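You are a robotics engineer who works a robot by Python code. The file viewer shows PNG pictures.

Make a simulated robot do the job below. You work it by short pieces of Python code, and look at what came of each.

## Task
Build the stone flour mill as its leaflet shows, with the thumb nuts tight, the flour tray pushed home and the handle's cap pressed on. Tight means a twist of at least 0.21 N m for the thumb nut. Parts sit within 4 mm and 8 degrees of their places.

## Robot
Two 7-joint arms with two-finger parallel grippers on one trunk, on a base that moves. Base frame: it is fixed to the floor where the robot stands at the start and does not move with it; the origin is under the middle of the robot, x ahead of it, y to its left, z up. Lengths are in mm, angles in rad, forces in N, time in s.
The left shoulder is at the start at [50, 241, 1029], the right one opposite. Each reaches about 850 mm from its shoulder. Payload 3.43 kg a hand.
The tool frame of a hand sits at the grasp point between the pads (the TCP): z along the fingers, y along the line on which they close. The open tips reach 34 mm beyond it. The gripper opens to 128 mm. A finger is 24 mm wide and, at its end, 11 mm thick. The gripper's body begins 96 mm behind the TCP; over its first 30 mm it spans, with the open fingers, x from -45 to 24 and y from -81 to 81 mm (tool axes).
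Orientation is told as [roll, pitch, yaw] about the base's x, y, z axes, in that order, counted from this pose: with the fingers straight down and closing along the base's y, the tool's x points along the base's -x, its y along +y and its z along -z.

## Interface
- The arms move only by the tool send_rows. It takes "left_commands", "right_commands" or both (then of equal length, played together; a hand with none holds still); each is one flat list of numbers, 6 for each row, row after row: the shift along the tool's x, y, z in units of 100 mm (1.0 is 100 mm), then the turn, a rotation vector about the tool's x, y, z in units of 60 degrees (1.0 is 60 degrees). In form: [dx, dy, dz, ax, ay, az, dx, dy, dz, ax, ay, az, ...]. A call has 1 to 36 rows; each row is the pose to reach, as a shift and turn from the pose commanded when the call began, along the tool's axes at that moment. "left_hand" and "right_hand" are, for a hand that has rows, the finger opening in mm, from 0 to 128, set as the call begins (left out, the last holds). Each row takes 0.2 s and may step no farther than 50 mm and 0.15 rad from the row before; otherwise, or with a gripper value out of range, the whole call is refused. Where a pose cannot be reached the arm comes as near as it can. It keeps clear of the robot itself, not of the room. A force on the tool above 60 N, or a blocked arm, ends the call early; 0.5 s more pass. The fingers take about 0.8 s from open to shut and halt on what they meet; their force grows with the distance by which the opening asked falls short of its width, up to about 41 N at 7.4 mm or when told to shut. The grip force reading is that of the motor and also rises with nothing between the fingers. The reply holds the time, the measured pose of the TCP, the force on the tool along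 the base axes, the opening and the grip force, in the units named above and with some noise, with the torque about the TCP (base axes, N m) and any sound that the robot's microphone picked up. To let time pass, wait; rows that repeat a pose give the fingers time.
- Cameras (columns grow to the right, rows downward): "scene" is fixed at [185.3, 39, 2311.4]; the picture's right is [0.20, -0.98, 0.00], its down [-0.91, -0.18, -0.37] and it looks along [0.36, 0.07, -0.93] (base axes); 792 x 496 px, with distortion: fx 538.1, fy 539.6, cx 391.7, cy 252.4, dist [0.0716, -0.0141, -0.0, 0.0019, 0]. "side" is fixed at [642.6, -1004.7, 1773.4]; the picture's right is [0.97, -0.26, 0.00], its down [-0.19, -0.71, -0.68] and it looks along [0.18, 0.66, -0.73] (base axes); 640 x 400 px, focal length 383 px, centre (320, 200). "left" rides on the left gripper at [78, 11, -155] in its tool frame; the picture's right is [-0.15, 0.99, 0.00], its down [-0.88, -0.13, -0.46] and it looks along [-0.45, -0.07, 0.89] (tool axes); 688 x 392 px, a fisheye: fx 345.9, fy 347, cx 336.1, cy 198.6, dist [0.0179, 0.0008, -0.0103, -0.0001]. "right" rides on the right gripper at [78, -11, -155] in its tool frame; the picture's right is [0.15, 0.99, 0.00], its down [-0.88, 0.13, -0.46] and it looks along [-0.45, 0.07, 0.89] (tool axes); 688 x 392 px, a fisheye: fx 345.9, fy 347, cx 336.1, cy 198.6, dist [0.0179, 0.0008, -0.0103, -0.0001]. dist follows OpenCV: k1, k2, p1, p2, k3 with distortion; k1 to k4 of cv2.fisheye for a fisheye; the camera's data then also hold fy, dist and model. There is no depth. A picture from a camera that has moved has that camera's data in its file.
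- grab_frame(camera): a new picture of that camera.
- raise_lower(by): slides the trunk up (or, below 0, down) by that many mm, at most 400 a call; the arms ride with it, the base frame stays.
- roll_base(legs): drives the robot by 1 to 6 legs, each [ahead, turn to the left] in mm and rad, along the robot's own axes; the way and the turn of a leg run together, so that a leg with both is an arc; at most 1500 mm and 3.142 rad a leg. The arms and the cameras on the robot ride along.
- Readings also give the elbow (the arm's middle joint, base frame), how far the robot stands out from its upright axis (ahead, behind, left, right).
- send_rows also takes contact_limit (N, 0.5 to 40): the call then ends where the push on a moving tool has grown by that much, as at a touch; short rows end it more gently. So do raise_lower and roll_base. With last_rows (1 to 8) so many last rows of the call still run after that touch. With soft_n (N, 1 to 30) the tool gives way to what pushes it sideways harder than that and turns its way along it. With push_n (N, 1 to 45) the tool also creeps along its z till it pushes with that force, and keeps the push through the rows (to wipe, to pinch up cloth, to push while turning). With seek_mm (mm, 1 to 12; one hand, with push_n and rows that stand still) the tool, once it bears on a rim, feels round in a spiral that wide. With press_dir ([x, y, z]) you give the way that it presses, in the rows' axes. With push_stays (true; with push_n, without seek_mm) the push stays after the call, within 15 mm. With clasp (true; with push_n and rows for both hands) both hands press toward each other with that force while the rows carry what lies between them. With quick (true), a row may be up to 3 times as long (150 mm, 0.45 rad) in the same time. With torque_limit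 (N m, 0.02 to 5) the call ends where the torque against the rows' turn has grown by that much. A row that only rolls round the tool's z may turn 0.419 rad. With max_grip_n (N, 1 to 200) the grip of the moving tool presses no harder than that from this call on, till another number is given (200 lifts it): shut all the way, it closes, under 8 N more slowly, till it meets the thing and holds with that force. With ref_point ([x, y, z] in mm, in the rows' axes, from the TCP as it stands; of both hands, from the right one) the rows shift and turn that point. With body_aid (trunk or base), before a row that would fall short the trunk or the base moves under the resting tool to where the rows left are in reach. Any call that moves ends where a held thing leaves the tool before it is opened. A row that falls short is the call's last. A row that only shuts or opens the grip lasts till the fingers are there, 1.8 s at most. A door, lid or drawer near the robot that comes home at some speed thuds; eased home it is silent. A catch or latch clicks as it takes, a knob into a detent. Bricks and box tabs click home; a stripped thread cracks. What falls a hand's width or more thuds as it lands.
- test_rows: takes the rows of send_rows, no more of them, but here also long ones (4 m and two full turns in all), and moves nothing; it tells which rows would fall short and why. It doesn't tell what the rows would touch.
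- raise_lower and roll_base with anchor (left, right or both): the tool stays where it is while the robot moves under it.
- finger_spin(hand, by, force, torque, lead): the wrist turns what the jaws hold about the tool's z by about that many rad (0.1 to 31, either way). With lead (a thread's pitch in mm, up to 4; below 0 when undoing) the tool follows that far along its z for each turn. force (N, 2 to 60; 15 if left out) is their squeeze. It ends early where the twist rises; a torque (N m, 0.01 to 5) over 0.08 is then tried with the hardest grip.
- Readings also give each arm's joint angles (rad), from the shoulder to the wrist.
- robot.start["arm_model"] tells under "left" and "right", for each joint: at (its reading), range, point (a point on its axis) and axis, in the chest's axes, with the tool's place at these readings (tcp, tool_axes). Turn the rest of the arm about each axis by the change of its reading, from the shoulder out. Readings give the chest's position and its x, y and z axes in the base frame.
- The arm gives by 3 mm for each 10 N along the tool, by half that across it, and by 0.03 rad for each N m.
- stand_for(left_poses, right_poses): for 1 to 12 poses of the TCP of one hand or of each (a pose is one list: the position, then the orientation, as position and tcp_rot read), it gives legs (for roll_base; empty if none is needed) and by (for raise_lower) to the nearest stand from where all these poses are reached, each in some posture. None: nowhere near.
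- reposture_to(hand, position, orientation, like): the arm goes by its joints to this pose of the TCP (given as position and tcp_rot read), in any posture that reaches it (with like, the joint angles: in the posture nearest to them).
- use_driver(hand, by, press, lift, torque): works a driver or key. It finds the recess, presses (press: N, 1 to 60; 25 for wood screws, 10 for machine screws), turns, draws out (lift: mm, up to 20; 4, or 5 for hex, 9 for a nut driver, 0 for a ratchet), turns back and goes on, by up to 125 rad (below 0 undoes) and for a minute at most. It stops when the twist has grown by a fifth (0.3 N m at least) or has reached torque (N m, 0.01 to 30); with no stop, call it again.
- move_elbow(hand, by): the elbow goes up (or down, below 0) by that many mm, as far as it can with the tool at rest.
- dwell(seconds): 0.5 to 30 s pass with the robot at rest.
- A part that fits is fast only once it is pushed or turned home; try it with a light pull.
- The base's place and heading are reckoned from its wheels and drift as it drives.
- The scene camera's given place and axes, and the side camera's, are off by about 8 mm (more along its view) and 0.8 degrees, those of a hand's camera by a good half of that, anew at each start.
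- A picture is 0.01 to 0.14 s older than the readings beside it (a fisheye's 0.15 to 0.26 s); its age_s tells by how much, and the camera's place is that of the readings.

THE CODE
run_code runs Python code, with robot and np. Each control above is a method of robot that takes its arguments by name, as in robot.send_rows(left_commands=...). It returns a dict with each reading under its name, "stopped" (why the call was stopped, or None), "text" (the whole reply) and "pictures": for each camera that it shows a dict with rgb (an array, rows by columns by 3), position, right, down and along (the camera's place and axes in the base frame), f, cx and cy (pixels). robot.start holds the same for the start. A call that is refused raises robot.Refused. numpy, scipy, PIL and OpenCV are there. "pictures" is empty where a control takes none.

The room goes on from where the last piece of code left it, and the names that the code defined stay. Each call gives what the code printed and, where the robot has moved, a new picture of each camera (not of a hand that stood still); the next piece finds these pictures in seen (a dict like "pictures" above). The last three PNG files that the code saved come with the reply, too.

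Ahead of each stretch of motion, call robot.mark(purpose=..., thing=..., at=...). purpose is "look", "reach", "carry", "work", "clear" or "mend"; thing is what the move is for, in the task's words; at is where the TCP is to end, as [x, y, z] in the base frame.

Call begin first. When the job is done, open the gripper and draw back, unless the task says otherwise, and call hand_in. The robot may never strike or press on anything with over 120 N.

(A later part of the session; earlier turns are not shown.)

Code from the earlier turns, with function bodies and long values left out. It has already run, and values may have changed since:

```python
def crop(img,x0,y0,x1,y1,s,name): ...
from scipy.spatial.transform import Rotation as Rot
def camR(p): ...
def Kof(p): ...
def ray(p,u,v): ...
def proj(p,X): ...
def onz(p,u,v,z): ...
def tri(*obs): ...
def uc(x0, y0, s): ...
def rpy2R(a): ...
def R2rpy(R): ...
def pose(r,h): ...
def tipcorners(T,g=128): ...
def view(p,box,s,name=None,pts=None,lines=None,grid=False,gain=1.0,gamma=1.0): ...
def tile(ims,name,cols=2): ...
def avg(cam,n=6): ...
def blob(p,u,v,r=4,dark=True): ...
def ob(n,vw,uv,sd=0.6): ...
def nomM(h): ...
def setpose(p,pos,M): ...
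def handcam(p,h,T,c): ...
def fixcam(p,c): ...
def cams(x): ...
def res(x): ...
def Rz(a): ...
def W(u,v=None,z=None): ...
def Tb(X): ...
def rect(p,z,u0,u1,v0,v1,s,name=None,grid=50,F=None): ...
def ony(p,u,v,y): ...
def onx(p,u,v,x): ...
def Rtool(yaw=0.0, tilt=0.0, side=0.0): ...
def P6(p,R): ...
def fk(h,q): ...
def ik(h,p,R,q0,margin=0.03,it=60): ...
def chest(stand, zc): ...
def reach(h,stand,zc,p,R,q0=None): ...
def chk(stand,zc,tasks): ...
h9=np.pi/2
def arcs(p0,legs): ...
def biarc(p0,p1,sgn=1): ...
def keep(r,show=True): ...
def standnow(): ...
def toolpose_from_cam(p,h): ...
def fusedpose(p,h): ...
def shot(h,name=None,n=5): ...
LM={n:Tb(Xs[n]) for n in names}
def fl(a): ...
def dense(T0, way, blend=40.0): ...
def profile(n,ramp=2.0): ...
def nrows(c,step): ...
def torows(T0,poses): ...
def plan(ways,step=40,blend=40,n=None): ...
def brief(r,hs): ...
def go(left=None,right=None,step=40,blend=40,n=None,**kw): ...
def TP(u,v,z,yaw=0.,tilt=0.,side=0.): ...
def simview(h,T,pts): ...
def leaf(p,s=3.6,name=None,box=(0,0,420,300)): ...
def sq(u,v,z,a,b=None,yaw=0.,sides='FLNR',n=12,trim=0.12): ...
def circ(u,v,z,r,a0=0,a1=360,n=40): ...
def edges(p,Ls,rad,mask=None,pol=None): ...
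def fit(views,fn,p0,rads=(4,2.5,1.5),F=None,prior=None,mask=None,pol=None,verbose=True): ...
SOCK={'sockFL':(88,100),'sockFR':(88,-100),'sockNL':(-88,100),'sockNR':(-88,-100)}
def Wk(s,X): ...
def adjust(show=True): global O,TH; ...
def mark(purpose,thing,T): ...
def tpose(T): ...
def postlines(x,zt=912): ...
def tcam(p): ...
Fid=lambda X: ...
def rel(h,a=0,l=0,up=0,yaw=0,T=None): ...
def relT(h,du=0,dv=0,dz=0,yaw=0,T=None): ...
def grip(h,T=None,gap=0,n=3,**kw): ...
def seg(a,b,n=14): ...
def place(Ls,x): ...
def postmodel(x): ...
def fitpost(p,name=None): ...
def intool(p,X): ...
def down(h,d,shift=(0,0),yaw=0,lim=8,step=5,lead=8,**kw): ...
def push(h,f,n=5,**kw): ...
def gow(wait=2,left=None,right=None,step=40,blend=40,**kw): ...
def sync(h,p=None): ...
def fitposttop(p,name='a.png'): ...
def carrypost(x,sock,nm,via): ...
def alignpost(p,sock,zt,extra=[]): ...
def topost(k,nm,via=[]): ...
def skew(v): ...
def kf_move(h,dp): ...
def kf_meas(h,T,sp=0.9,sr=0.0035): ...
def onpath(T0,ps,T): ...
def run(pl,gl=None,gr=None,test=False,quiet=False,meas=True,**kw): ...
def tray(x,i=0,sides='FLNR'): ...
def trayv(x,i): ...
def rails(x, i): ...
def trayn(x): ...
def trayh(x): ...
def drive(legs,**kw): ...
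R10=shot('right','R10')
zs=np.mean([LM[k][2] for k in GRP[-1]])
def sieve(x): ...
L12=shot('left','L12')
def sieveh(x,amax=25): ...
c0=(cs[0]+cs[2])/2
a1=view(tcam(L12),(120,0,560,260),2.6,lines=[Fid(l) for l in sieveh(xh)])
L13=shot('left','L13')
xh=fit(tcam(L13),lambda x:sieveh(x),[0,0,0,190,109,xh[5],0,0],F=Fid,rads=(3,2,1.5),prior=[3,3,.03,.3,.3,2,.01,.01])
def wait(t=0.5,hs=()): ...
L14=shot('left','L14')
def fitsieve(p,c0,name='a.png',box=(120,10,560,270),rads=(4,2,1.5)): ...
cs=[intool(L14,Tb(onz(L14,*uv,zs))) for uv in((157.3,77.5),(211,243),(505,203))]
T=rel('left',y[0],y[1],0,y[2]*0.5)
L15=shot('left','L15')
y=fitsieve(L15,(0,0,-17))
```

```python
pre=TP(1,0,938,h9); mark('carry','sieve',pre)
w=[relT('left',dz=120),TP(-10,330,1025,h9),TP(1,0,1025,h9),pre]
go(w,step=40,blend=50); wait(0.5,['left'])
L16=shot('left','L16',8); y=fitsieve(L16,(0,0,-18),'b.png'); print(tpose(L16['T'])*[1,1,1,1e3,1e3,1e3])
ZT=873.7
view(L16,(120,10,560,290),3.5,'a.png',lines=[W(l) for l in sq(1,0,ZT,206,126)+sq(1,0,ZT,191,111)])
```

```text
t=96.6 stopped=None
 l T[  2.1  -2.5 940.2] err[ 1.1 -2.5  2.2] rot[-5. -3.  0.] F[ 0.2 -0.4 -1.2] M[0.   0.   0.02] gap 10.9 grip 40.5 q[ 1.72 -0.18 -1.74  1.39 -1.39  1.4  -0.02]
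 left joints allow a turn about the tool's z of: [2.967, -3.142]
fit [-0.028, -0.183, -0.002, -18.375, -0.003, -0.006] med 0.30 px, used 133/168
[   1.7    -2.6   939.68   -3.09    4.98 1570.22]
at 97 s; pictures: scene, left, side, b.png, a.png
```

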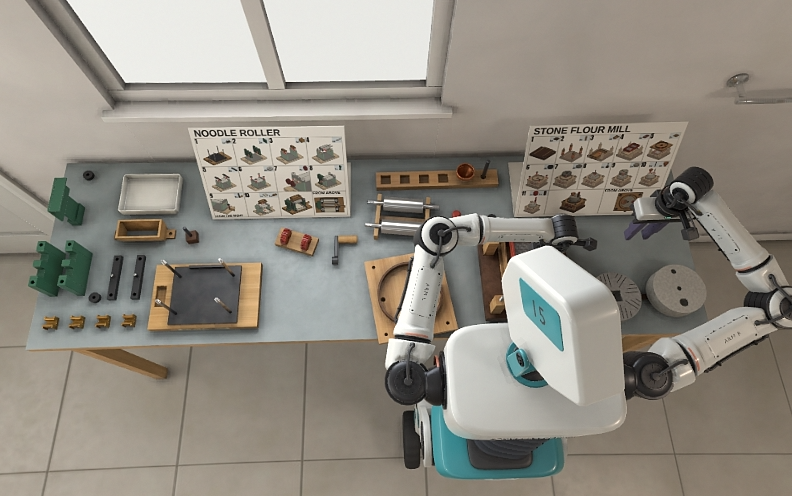

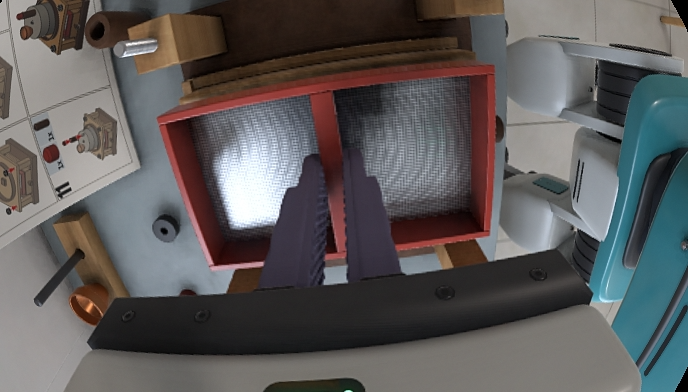

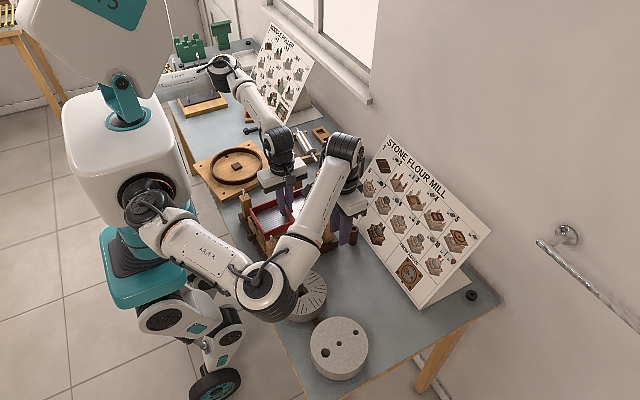

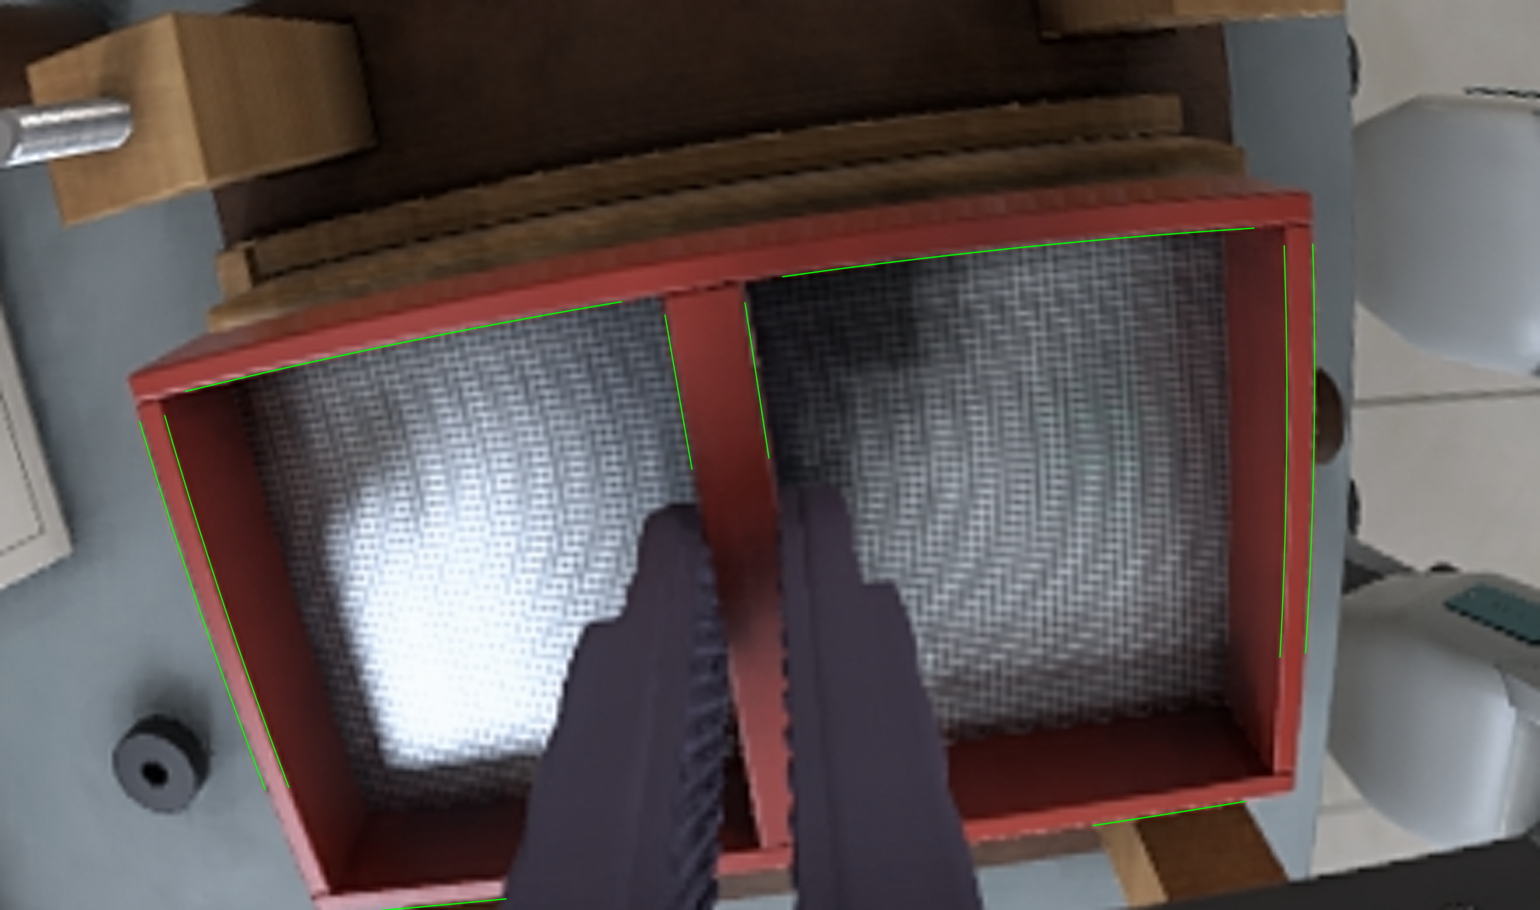

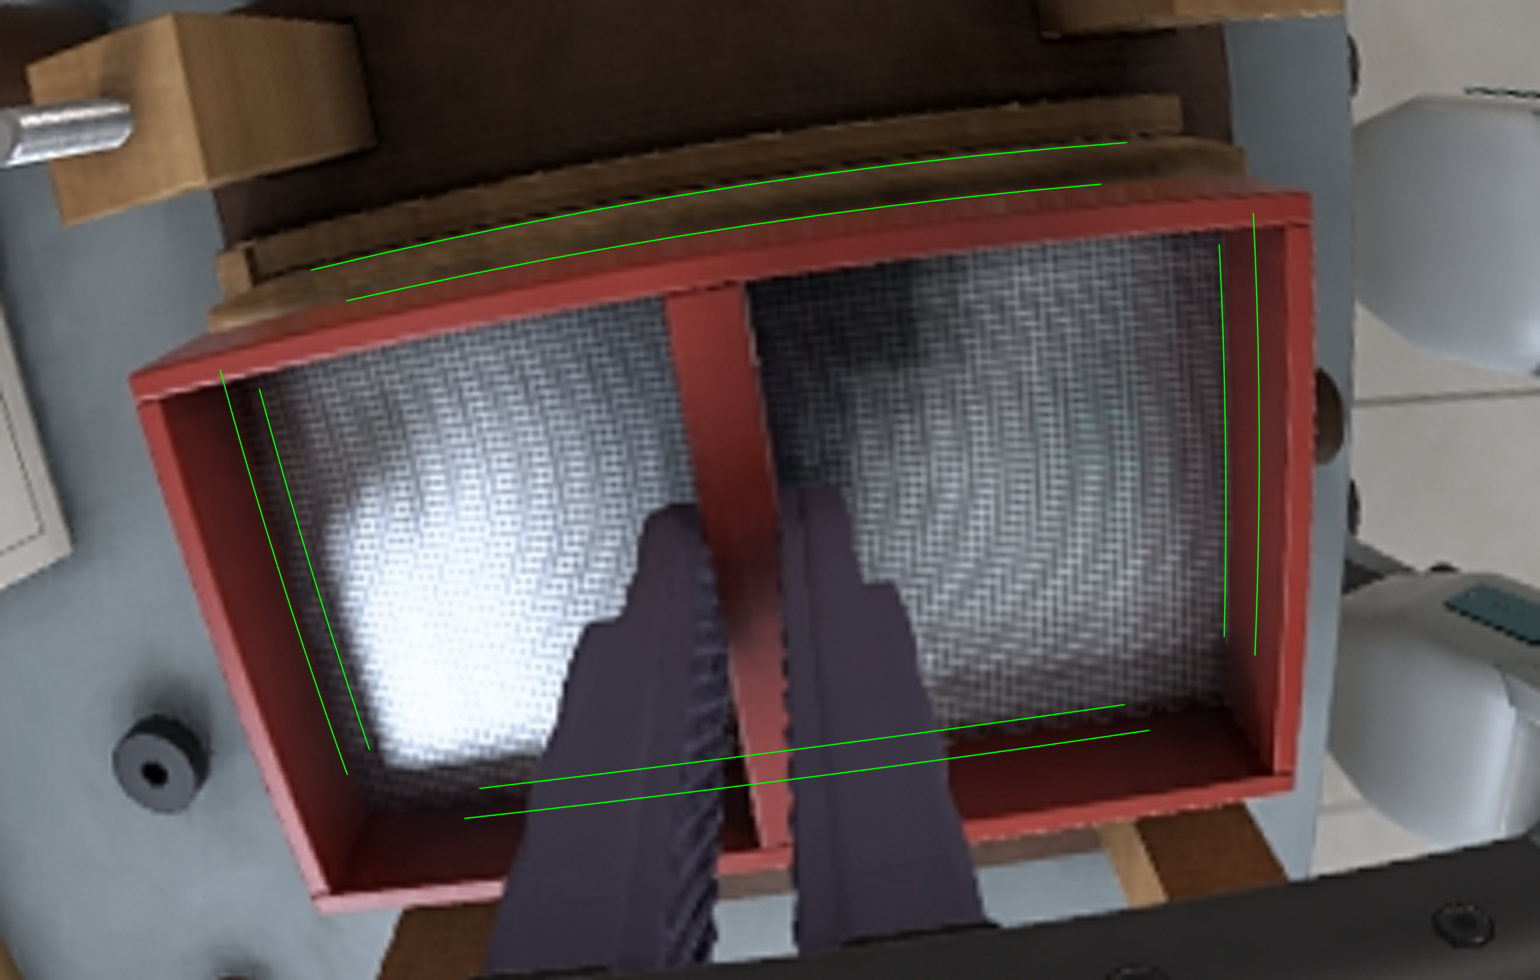

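```python
c_=uc(120,10,3.5)
for nm,uv,z in(('tray far',(208,320),ZT-1.5),('tray near',(1244,152),ZT-1.5),('stop',(219,256),846),('stop in',(246,245),846),('rail end',(1180,97),842),('post NL',(205,190),920.5),('post NR',(178,12),920.5),('post FL',(65,225),920.5),('post FR',(27,68),920.5)): print(nm,Tb(onz(L16,*c_(*uv),z)))
bl=[seg((-90,-72,842),(100,-72,842),40)]+sq(88,-100,920.5,28,sides='LNR')
xb=fit(L16,lambda x:place(bl,x),[0,0,0],rads=(3,2,1.5),prior=[3,3,.01])
R11=shot('right','R11')
def trayo(x): return sq(x[0],x[1],x[3],x[4],x[5],x[2],'FL',n=24,trim=0.1)
xt=fit(R10,trayo,[1,0,0,ZT,206,126],rads=(2.5,1.5),prior=[3,3,.01,.3,.3,.3])
tile([view(L16,(120,10,560,130),3.5,lines=[W(l) for l in place(bl,xb)]),view(R10,(400,0,688,230),4,lines=[W(l) for l in trayo(xt)])],'a.png',1)
view(R11,(400,0,688,260),5,'b.png',lines=[W(l) for l in sq(1,0,ZT,206,126)])
```

```text
tray far [104.43 -58.07 872.2 ]
tray near [-101.47  -59.59  872.2 ]
stop [111.08 -69.03 846.  ]
stop in [103.99 -69.84 846.  ]
rail end [-99.51 -69.72 842.  ]
post NL [ 74.92 -82.77 920.5 ]
post NR [  73.08 -111.28  920.5 ]
post FL [101.5  -84.16 920.5 ]
post FR [ 101.93 -111.27  920.5 ]
fit [0.012, 1.318, 0.002] med 0.18 px, used 57/76
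fit [0.294, -0.516, -0.001, 873.693, 205.997, 125.997] med 0.09 px, used 44/48
at 97 s; pictures: a.png, b.png
```

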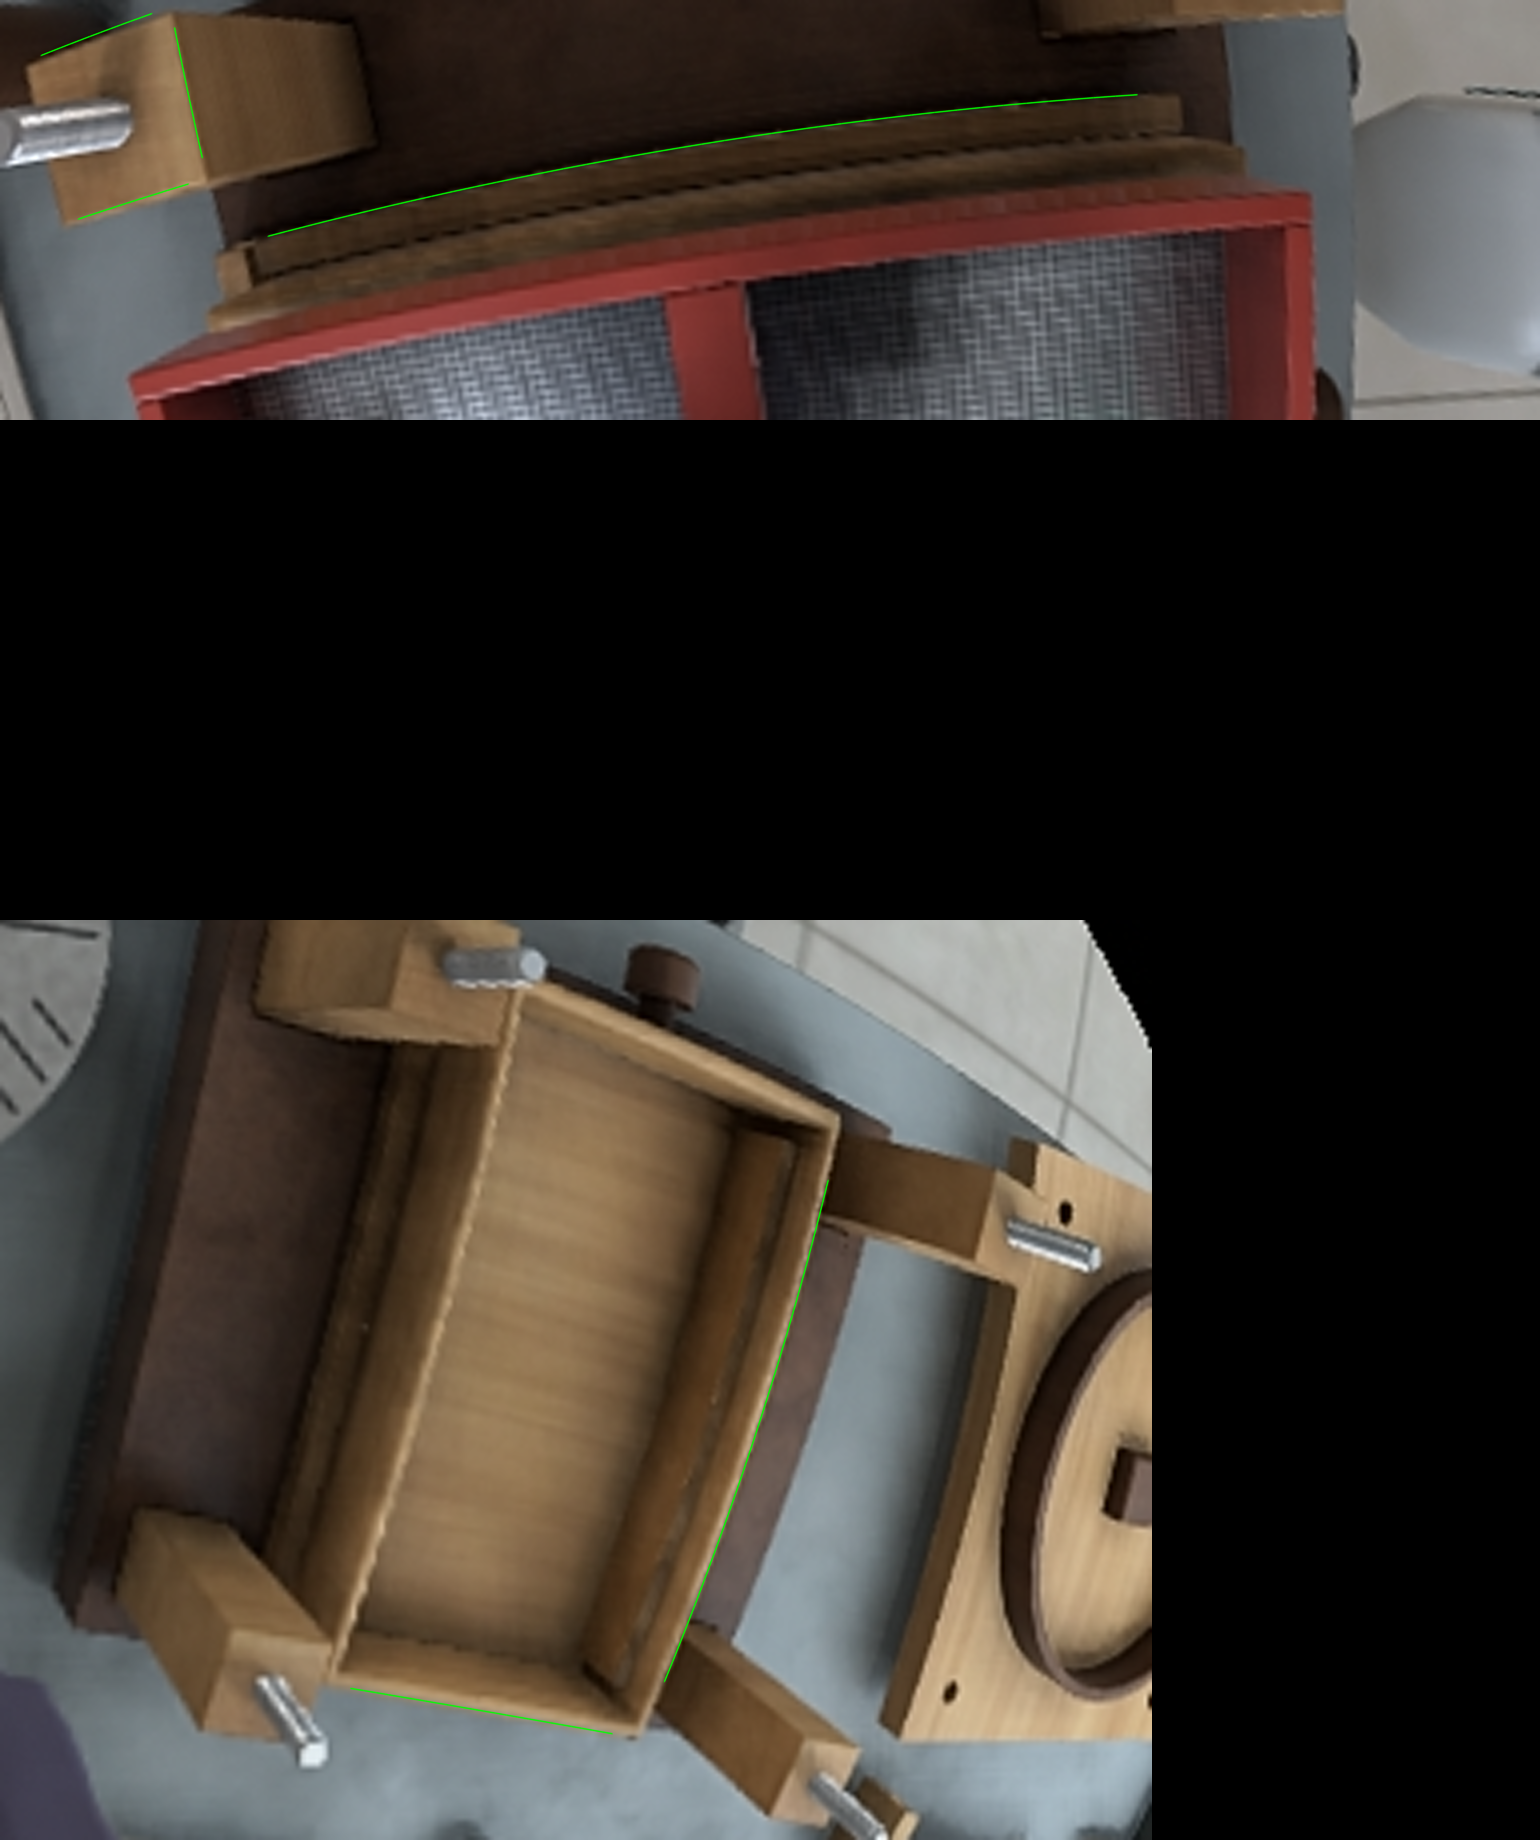

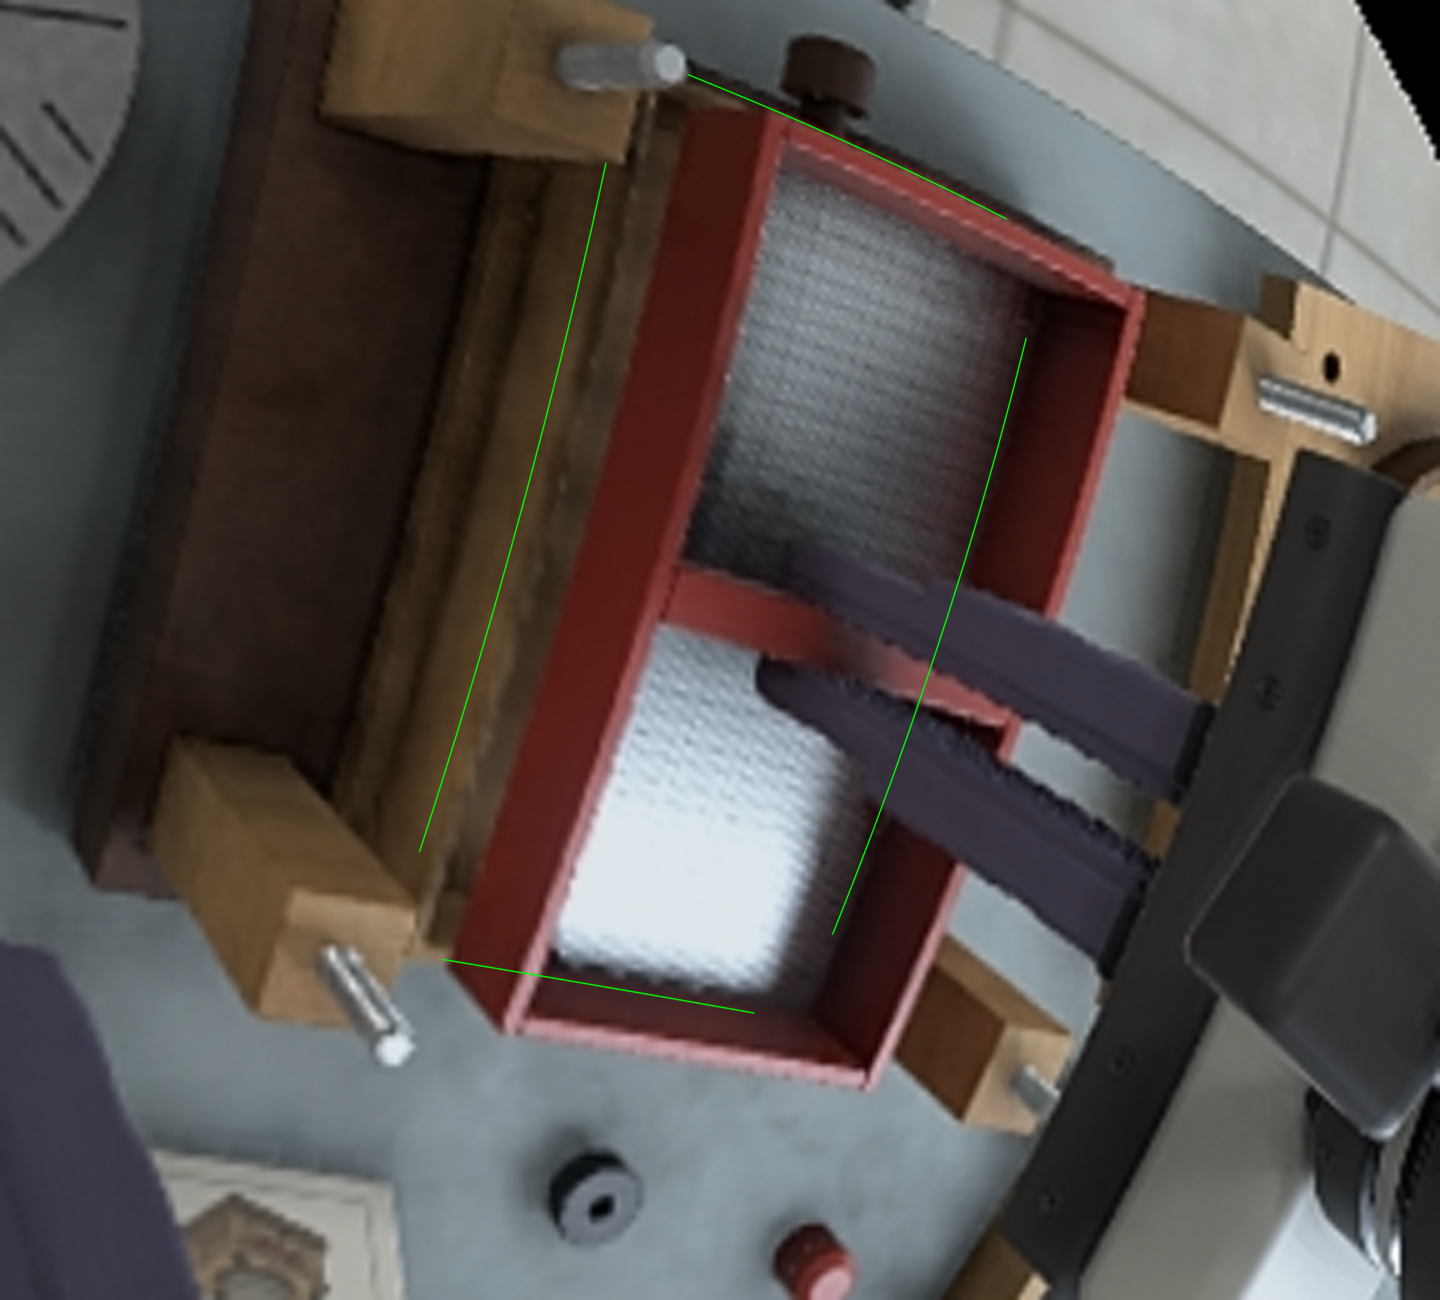

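```python
c=intool(L16,[1.4,0.8,ZT]); print('left says: tray in tool',c,'sieve',y[:2])
def sieveo(x): return sq(x[0],x[1],x[3],189.5,108.5,x[2],'FN',n=20,trim=0.15)+place([seg((e*10,54.25,x[3]),(e*85,54.25,x[3]),10) for e in(1,-1)]+[seg((e*10,-49.25,x[3]),(e*85,-49.25,x[3]),14) for e in(1,-1)],x)
xs=fit(R11,sieveo,[1.7,-2.6,0,921.5],rads=(2,1.5),prior=[5,5,.02,1])
view(R11,(400,0,688,260),4,'b.png',lines=[W(l) for l in sieveo(xs)])
```

```text
left says: tray in tool [  3.73   0.51 -65.96] sieve [-0.03 -0.18]
fit [1.404, -0.224, 0.002, 916.291] med 0.20 px, used 76/88
at 97 s; pictures: b.png
```

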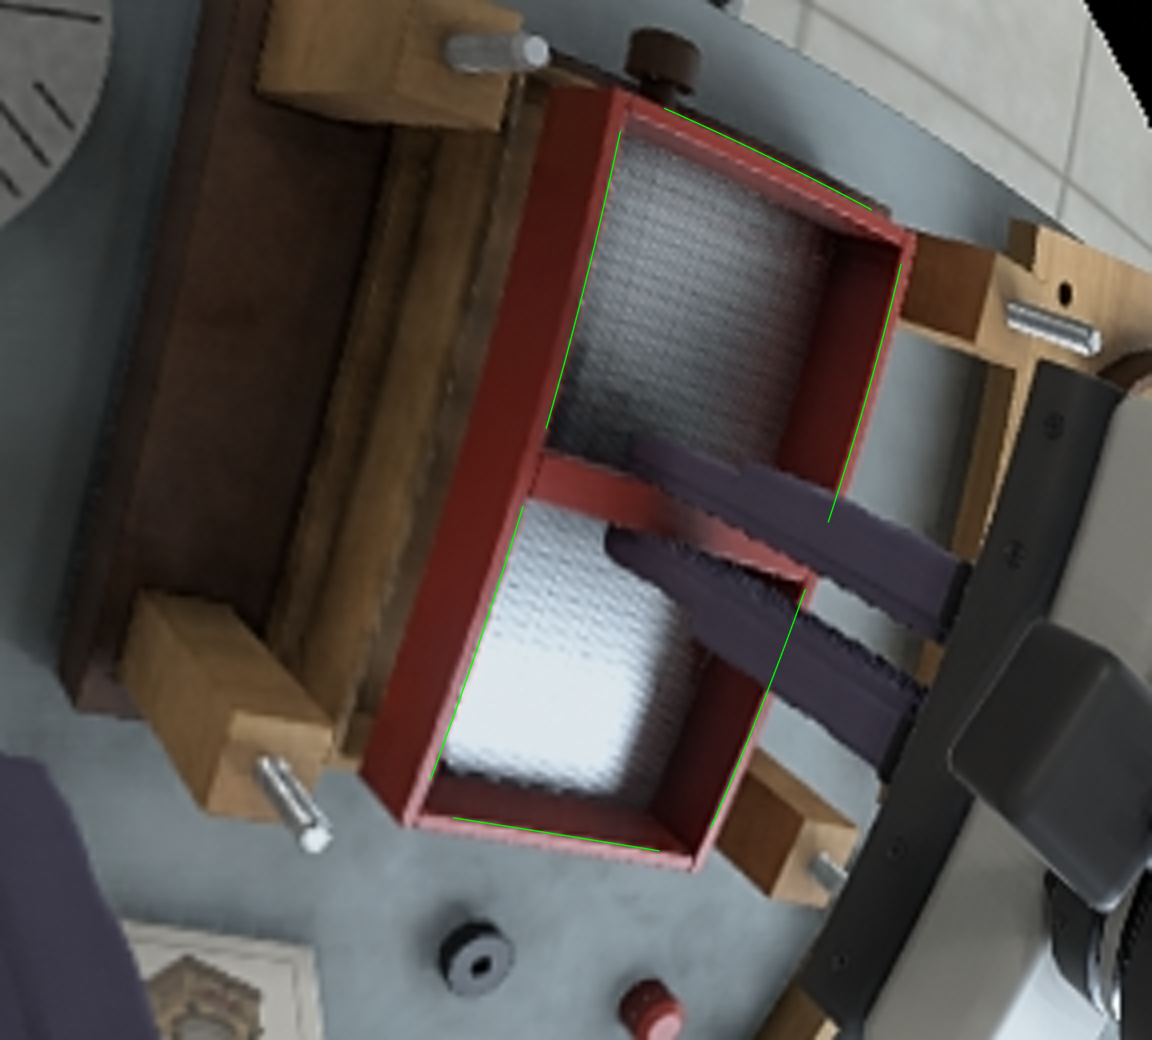

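```python
d_=uc(400,0,5)
cs=[Tb(onz(R11,*d_(*uv),921.3)) for uv in((503,1035),(875,1092),(1146,296),(772,113))]; print(cs,np.mean(cs,0))
xs=fit(R11,sieveo,[*np.mean(cs,0)[:2],0,921.3],rads=(1.2,1.0),prior=[5,5,.02,.1])
view(R11,(400,0,688,260),4,'b.png',lines=[W(l) for l in sieveo(xs)])
```

```text
[array([ 99.23, -55.36, 921.3 ]), array([ 98.93,  53.2 , 921.3 ]), array([-91.89,  52.65, 921.3 ]), array([-91.62, -55.99, 921.3 ])] [  3.66  -1.38 921.3 ]
fit [2.843, -3.127, 0.008, 922.421] med 0.15 px, used 47/88
at 97 s; pictures: b.png
```

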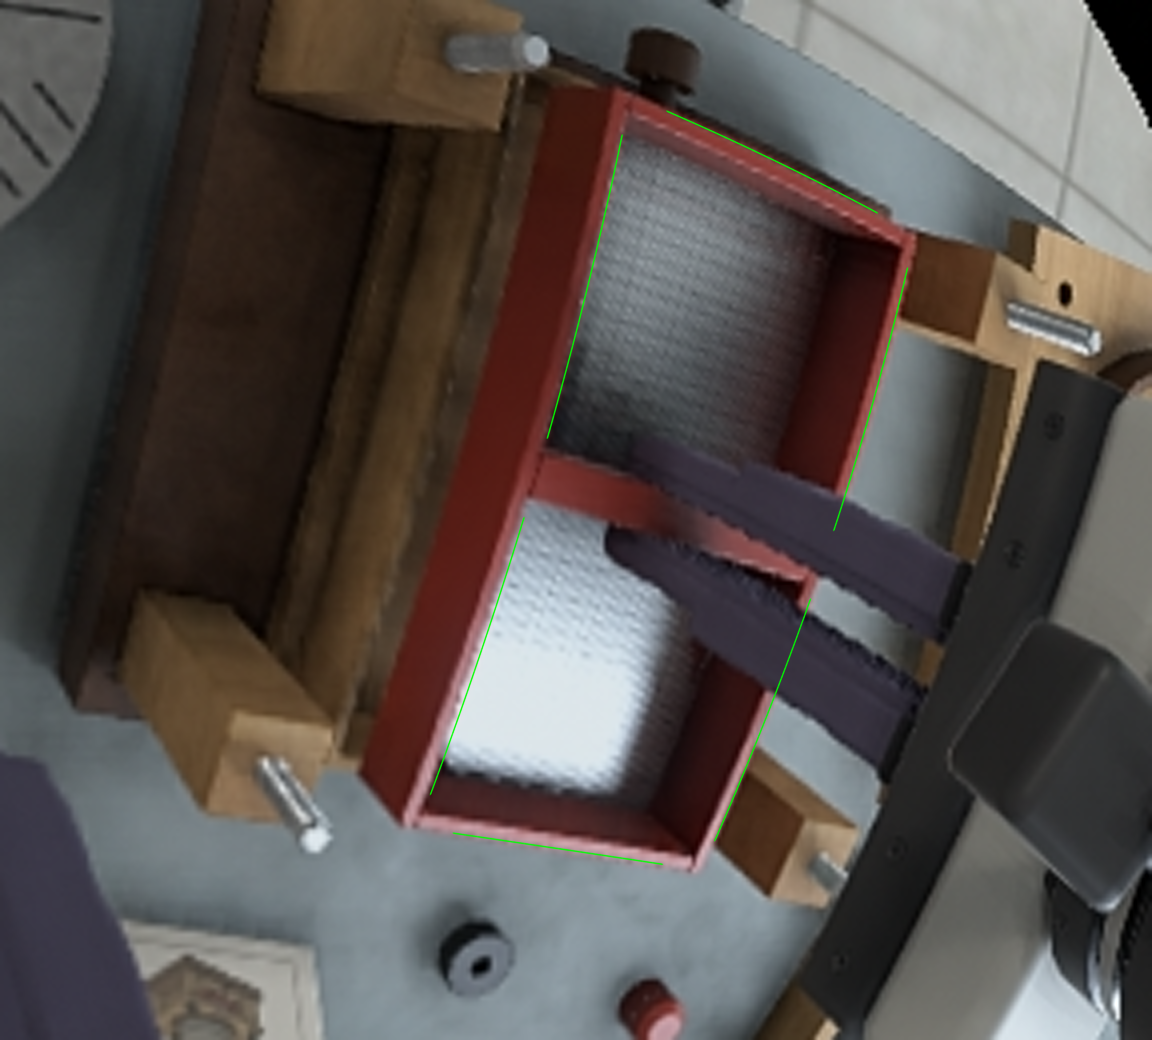

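```python
mark('carry','sieve',TP(0.6,0.5,912))
r=down('left',36,(3.1,1.0),yaw=0.002,lim=5,lead=6)
```

```text
t=99.5 stopped=stopped in row 10 (left hand): the force on the tool changed by as much as was asked; the commanded pose now lies on the row's line, as far along as the tool got
 l T[  1.4   2.5 912.8] err[ 0.8 -0.   0. ] rot[-2. -0. -4.] F[-0.1 -0.1  0.7] M[ 0.08  0.11 -0.04] gap 10.9 grip 40.7 q[ 1.68 -0.18 -1.79  1.4  -1.42  1.35 -0.01]
 left joints allow a turn about the tool's z of: [2.967, -2.967] | stopped in row 10 (left hand): the force on the tool changed by as much as was asked; the commanded pose now lies on the row's line, as far along as the tool got
at 99 s; pictures: scene, left, side
```

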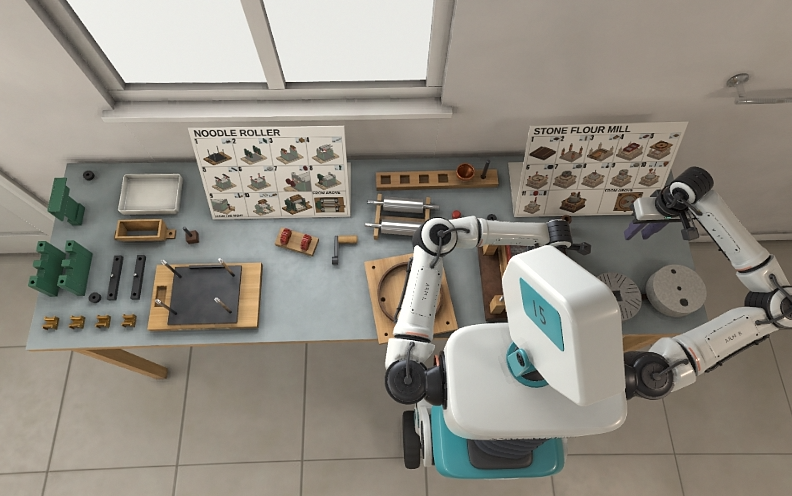

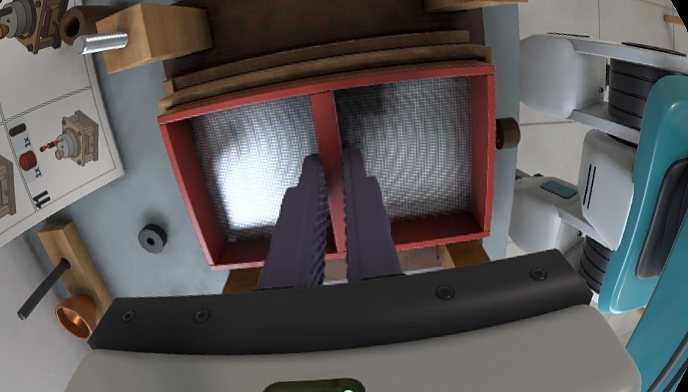

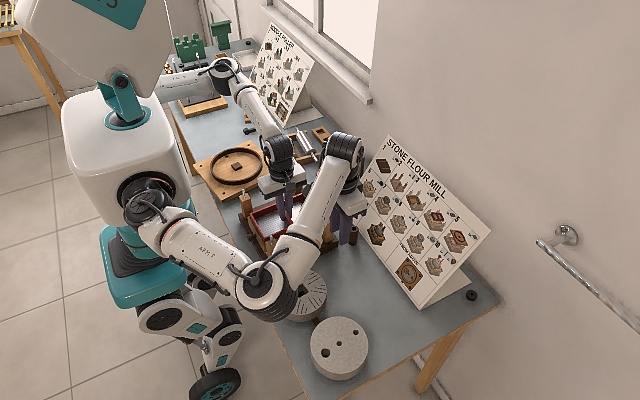

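```python
T=TP(0,40,1040,h9+0.03); mark('clear','sieve',T)
gow(2,[relT('left',dz=110),T],gl=44); wait(0.5,['left'])
L17=shot('left','L17',8); R12=shot('right','R12',8)
STUD={k:np.array([*SOCK[k],955.]) for k in SOCK}
view(L17,(150,0,550,220),3.9,'a.png',pts=W(np.array(list(STUD.values())))); view(R12,(400,0,688,260),5,'b.png',pts=W(np.array(list(STUD.values()))))
```

```text
t=101.9 stopped=None
 l T[  -0.3   41.8 1039.3] err[-0.3  1.8 -0.7] rot[-6. -2.  1.] F[-0.9 -0.5 -0.4] M[ 0.01 -0.02 -0.02] gap 44.0 grip 0.0 q[ 1.89 -0.03 -1.6   1.51 -1.26  1.54  0.  ]
 left joints allow a turn about the tool's z of: [2.967, -3.316]
at 102 s; pictures: scene, left, side, a.png, b.png
```

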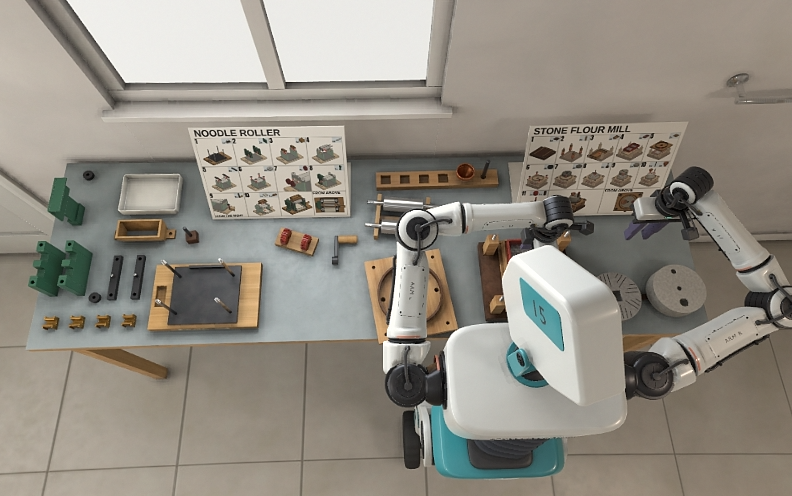

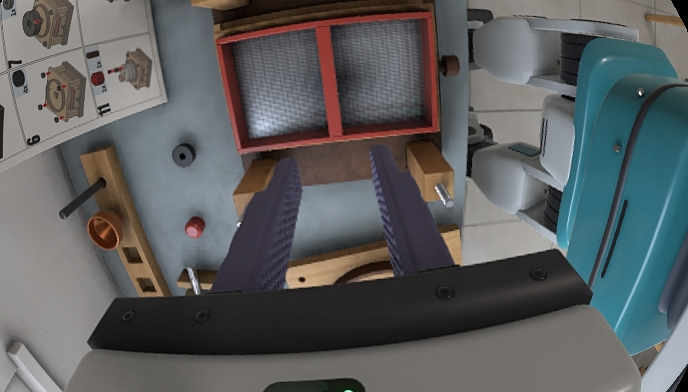

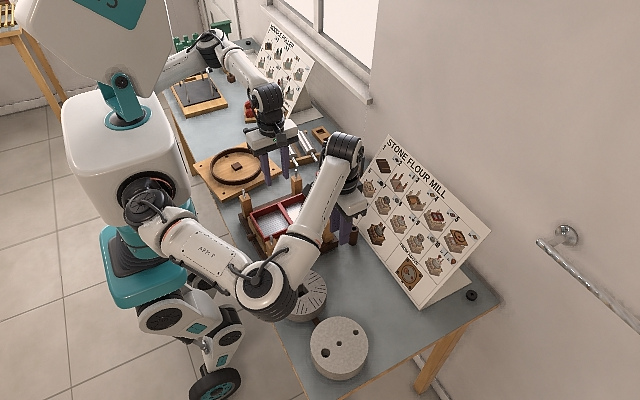

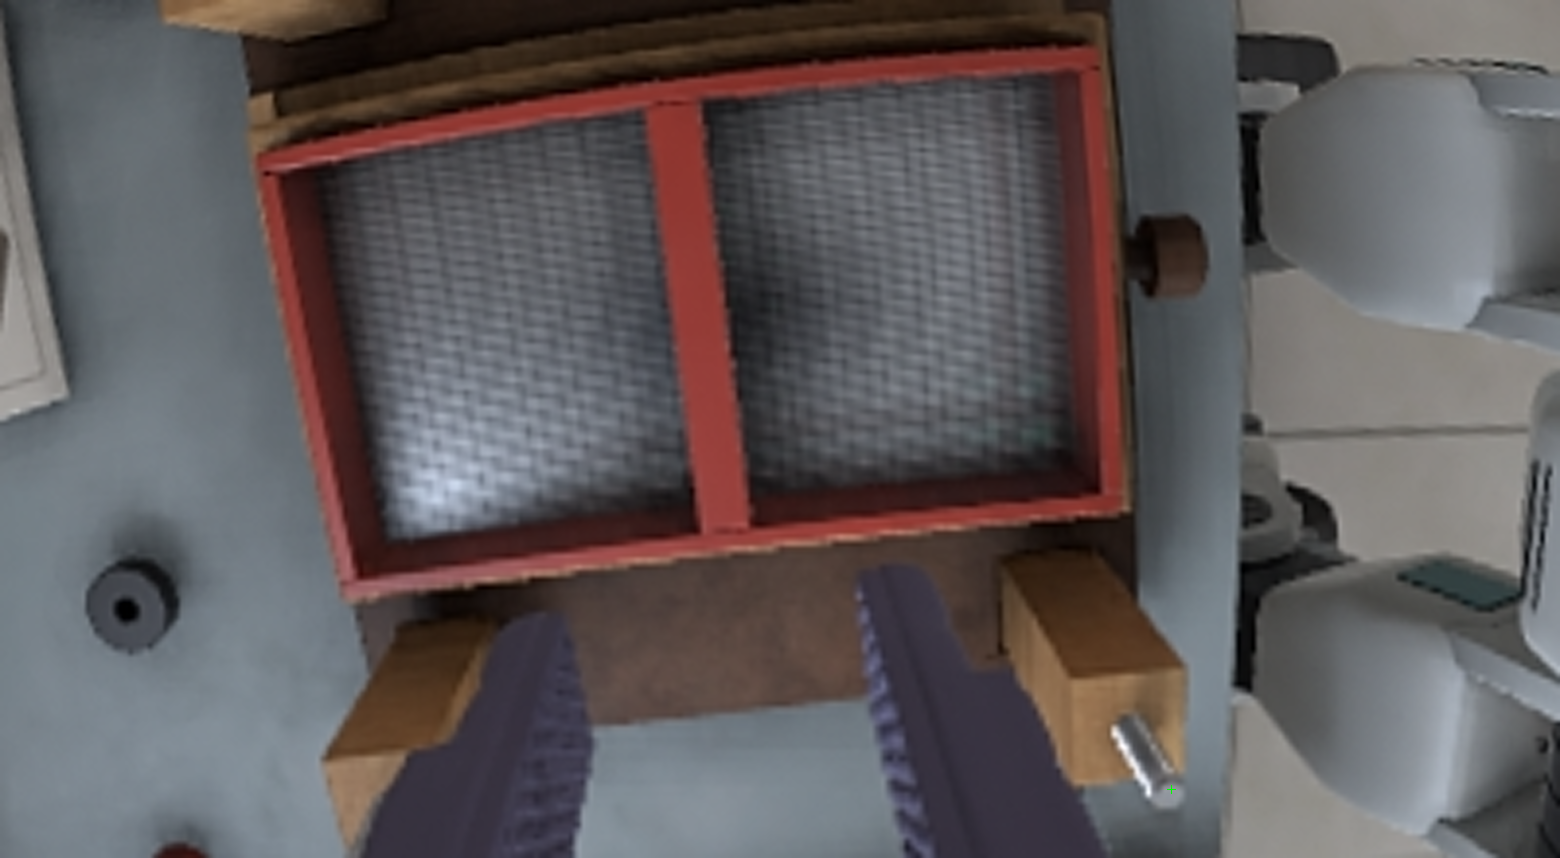

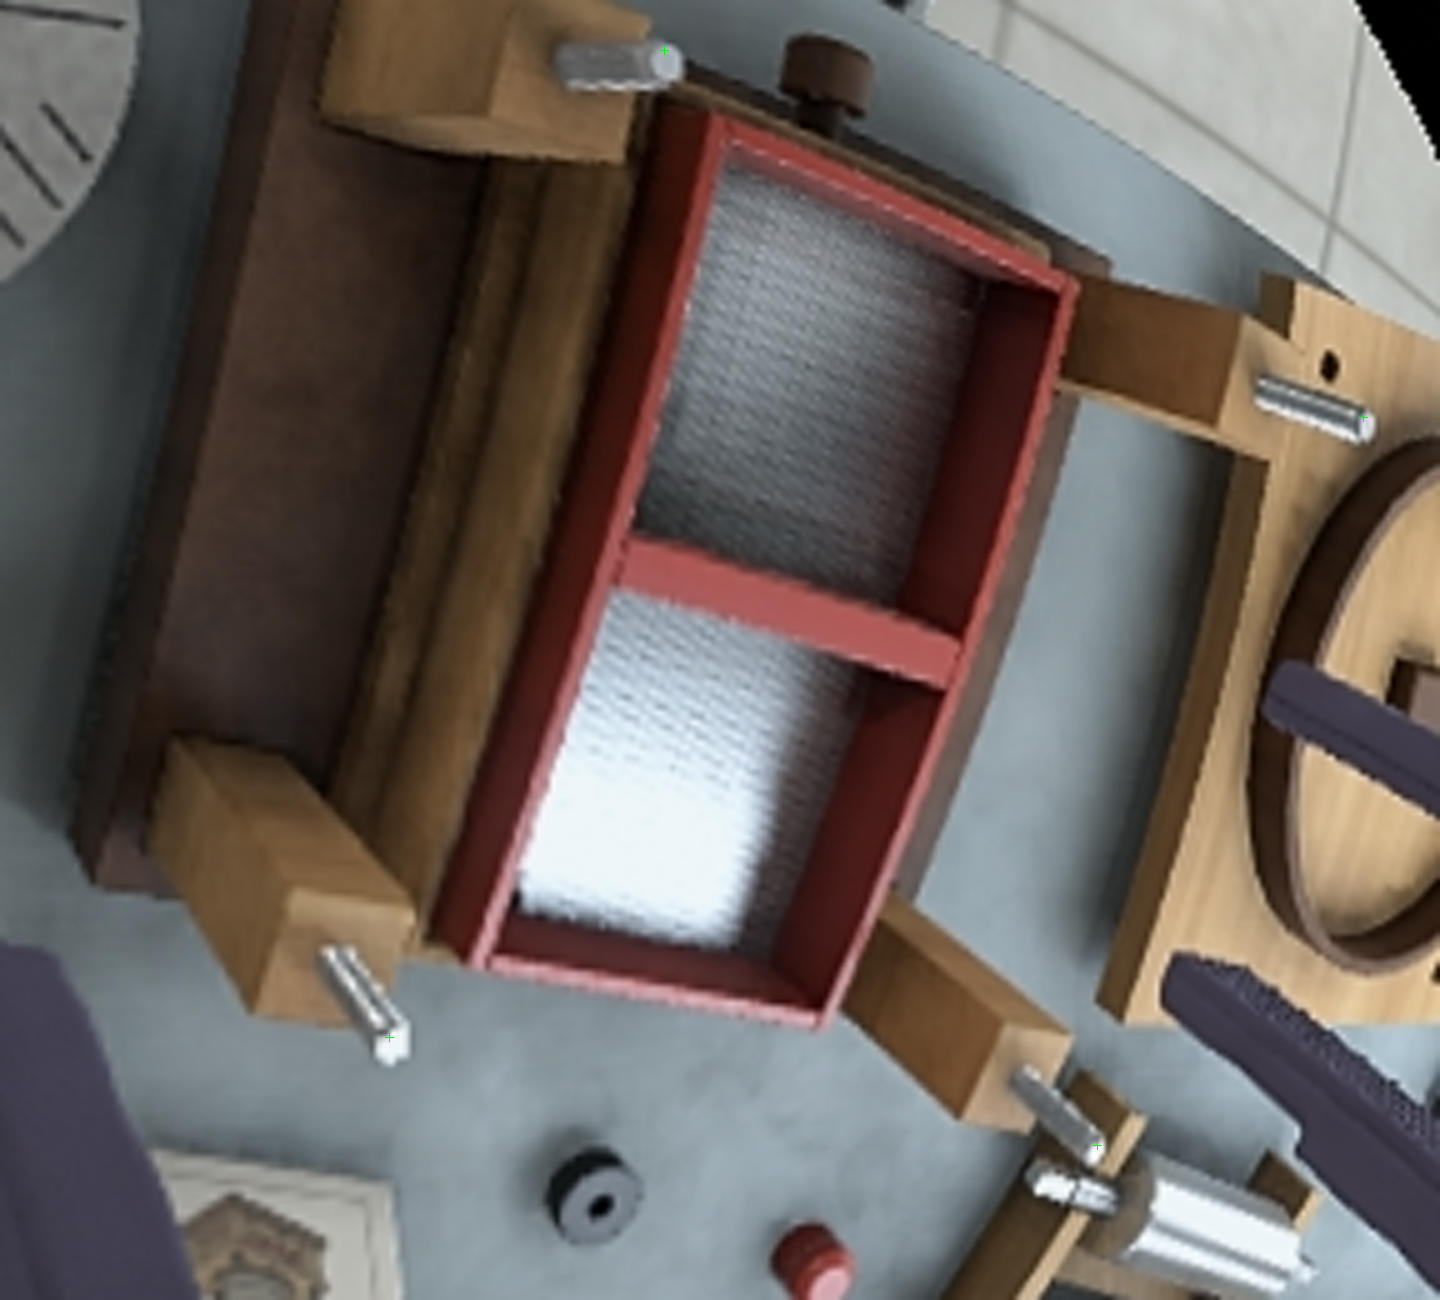

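```python
dk=np.array([LM[k] for k in('deckhFR','deckhFL','deckhNL','deckhNR')]); dcn=dk.mean(0); e=dk[0]+dk[1]-dk[2]-dk[3]; dyaw=np.arctan2(e[1],e[0]); print(dcn,dyaw,LM['boss'])
T=TP(dcn[0],dcn[1],900,h9+dyaw); mark('reach','deck',TP(dcn[0],dcn[1],868))
go([TP(-30,250,1030,h9+dyaw),TP(dcn[0],dcn[1],960,h9+dyaw),T],step=40); wait(0.5,['left'])
L18=shot('left','L18',8)
def deckm(x,holes=((1,1),(1,-1),(-1,-1),(-1,1))): # u,v,yaw,z,hole radius,half length,half width,ring r,ring z
    Ls=[c for a,b in holes for c in circ(a*100,b*88,x[3],x[4],n=16)]+[seg((e*x[5],-100,x[3]),(e*x[5],60,x[3]),24) for e in(-1,1)]
    return place(Ls,x)
view(L18,(60,0,620,290),2.8,'a.png',lines=[W(l) for l in deckm([dcn[0],dcn[1],dyaw,832,4.5,125])+sq(dcn[0],dcn[1],842,28,28,dyaw)+circ(dcn[0],dcn[1],850,92)])
```

```text
[-36.84 337.44 832.44] 0.14268205892117714 [-37.84 338.55 842.15]
t=105.1 stopped=None
 l T[-38.4 336.7 900.4] err[-1.5 -0.8  0.4] rot[ 2. -2. -2.] F[-0.3  0.1 -0.4] M[-0.01 -0.02  0.  ] gap 44.0 grip 0.1 q[ 1.68  0.97 -1.86  2.28 -1.66  1.38 -0.11]
 left joints allow a turn about the tool's z of: [2.793, -3.142]
at 106 s; pictures: scene, left, side, a.png
```

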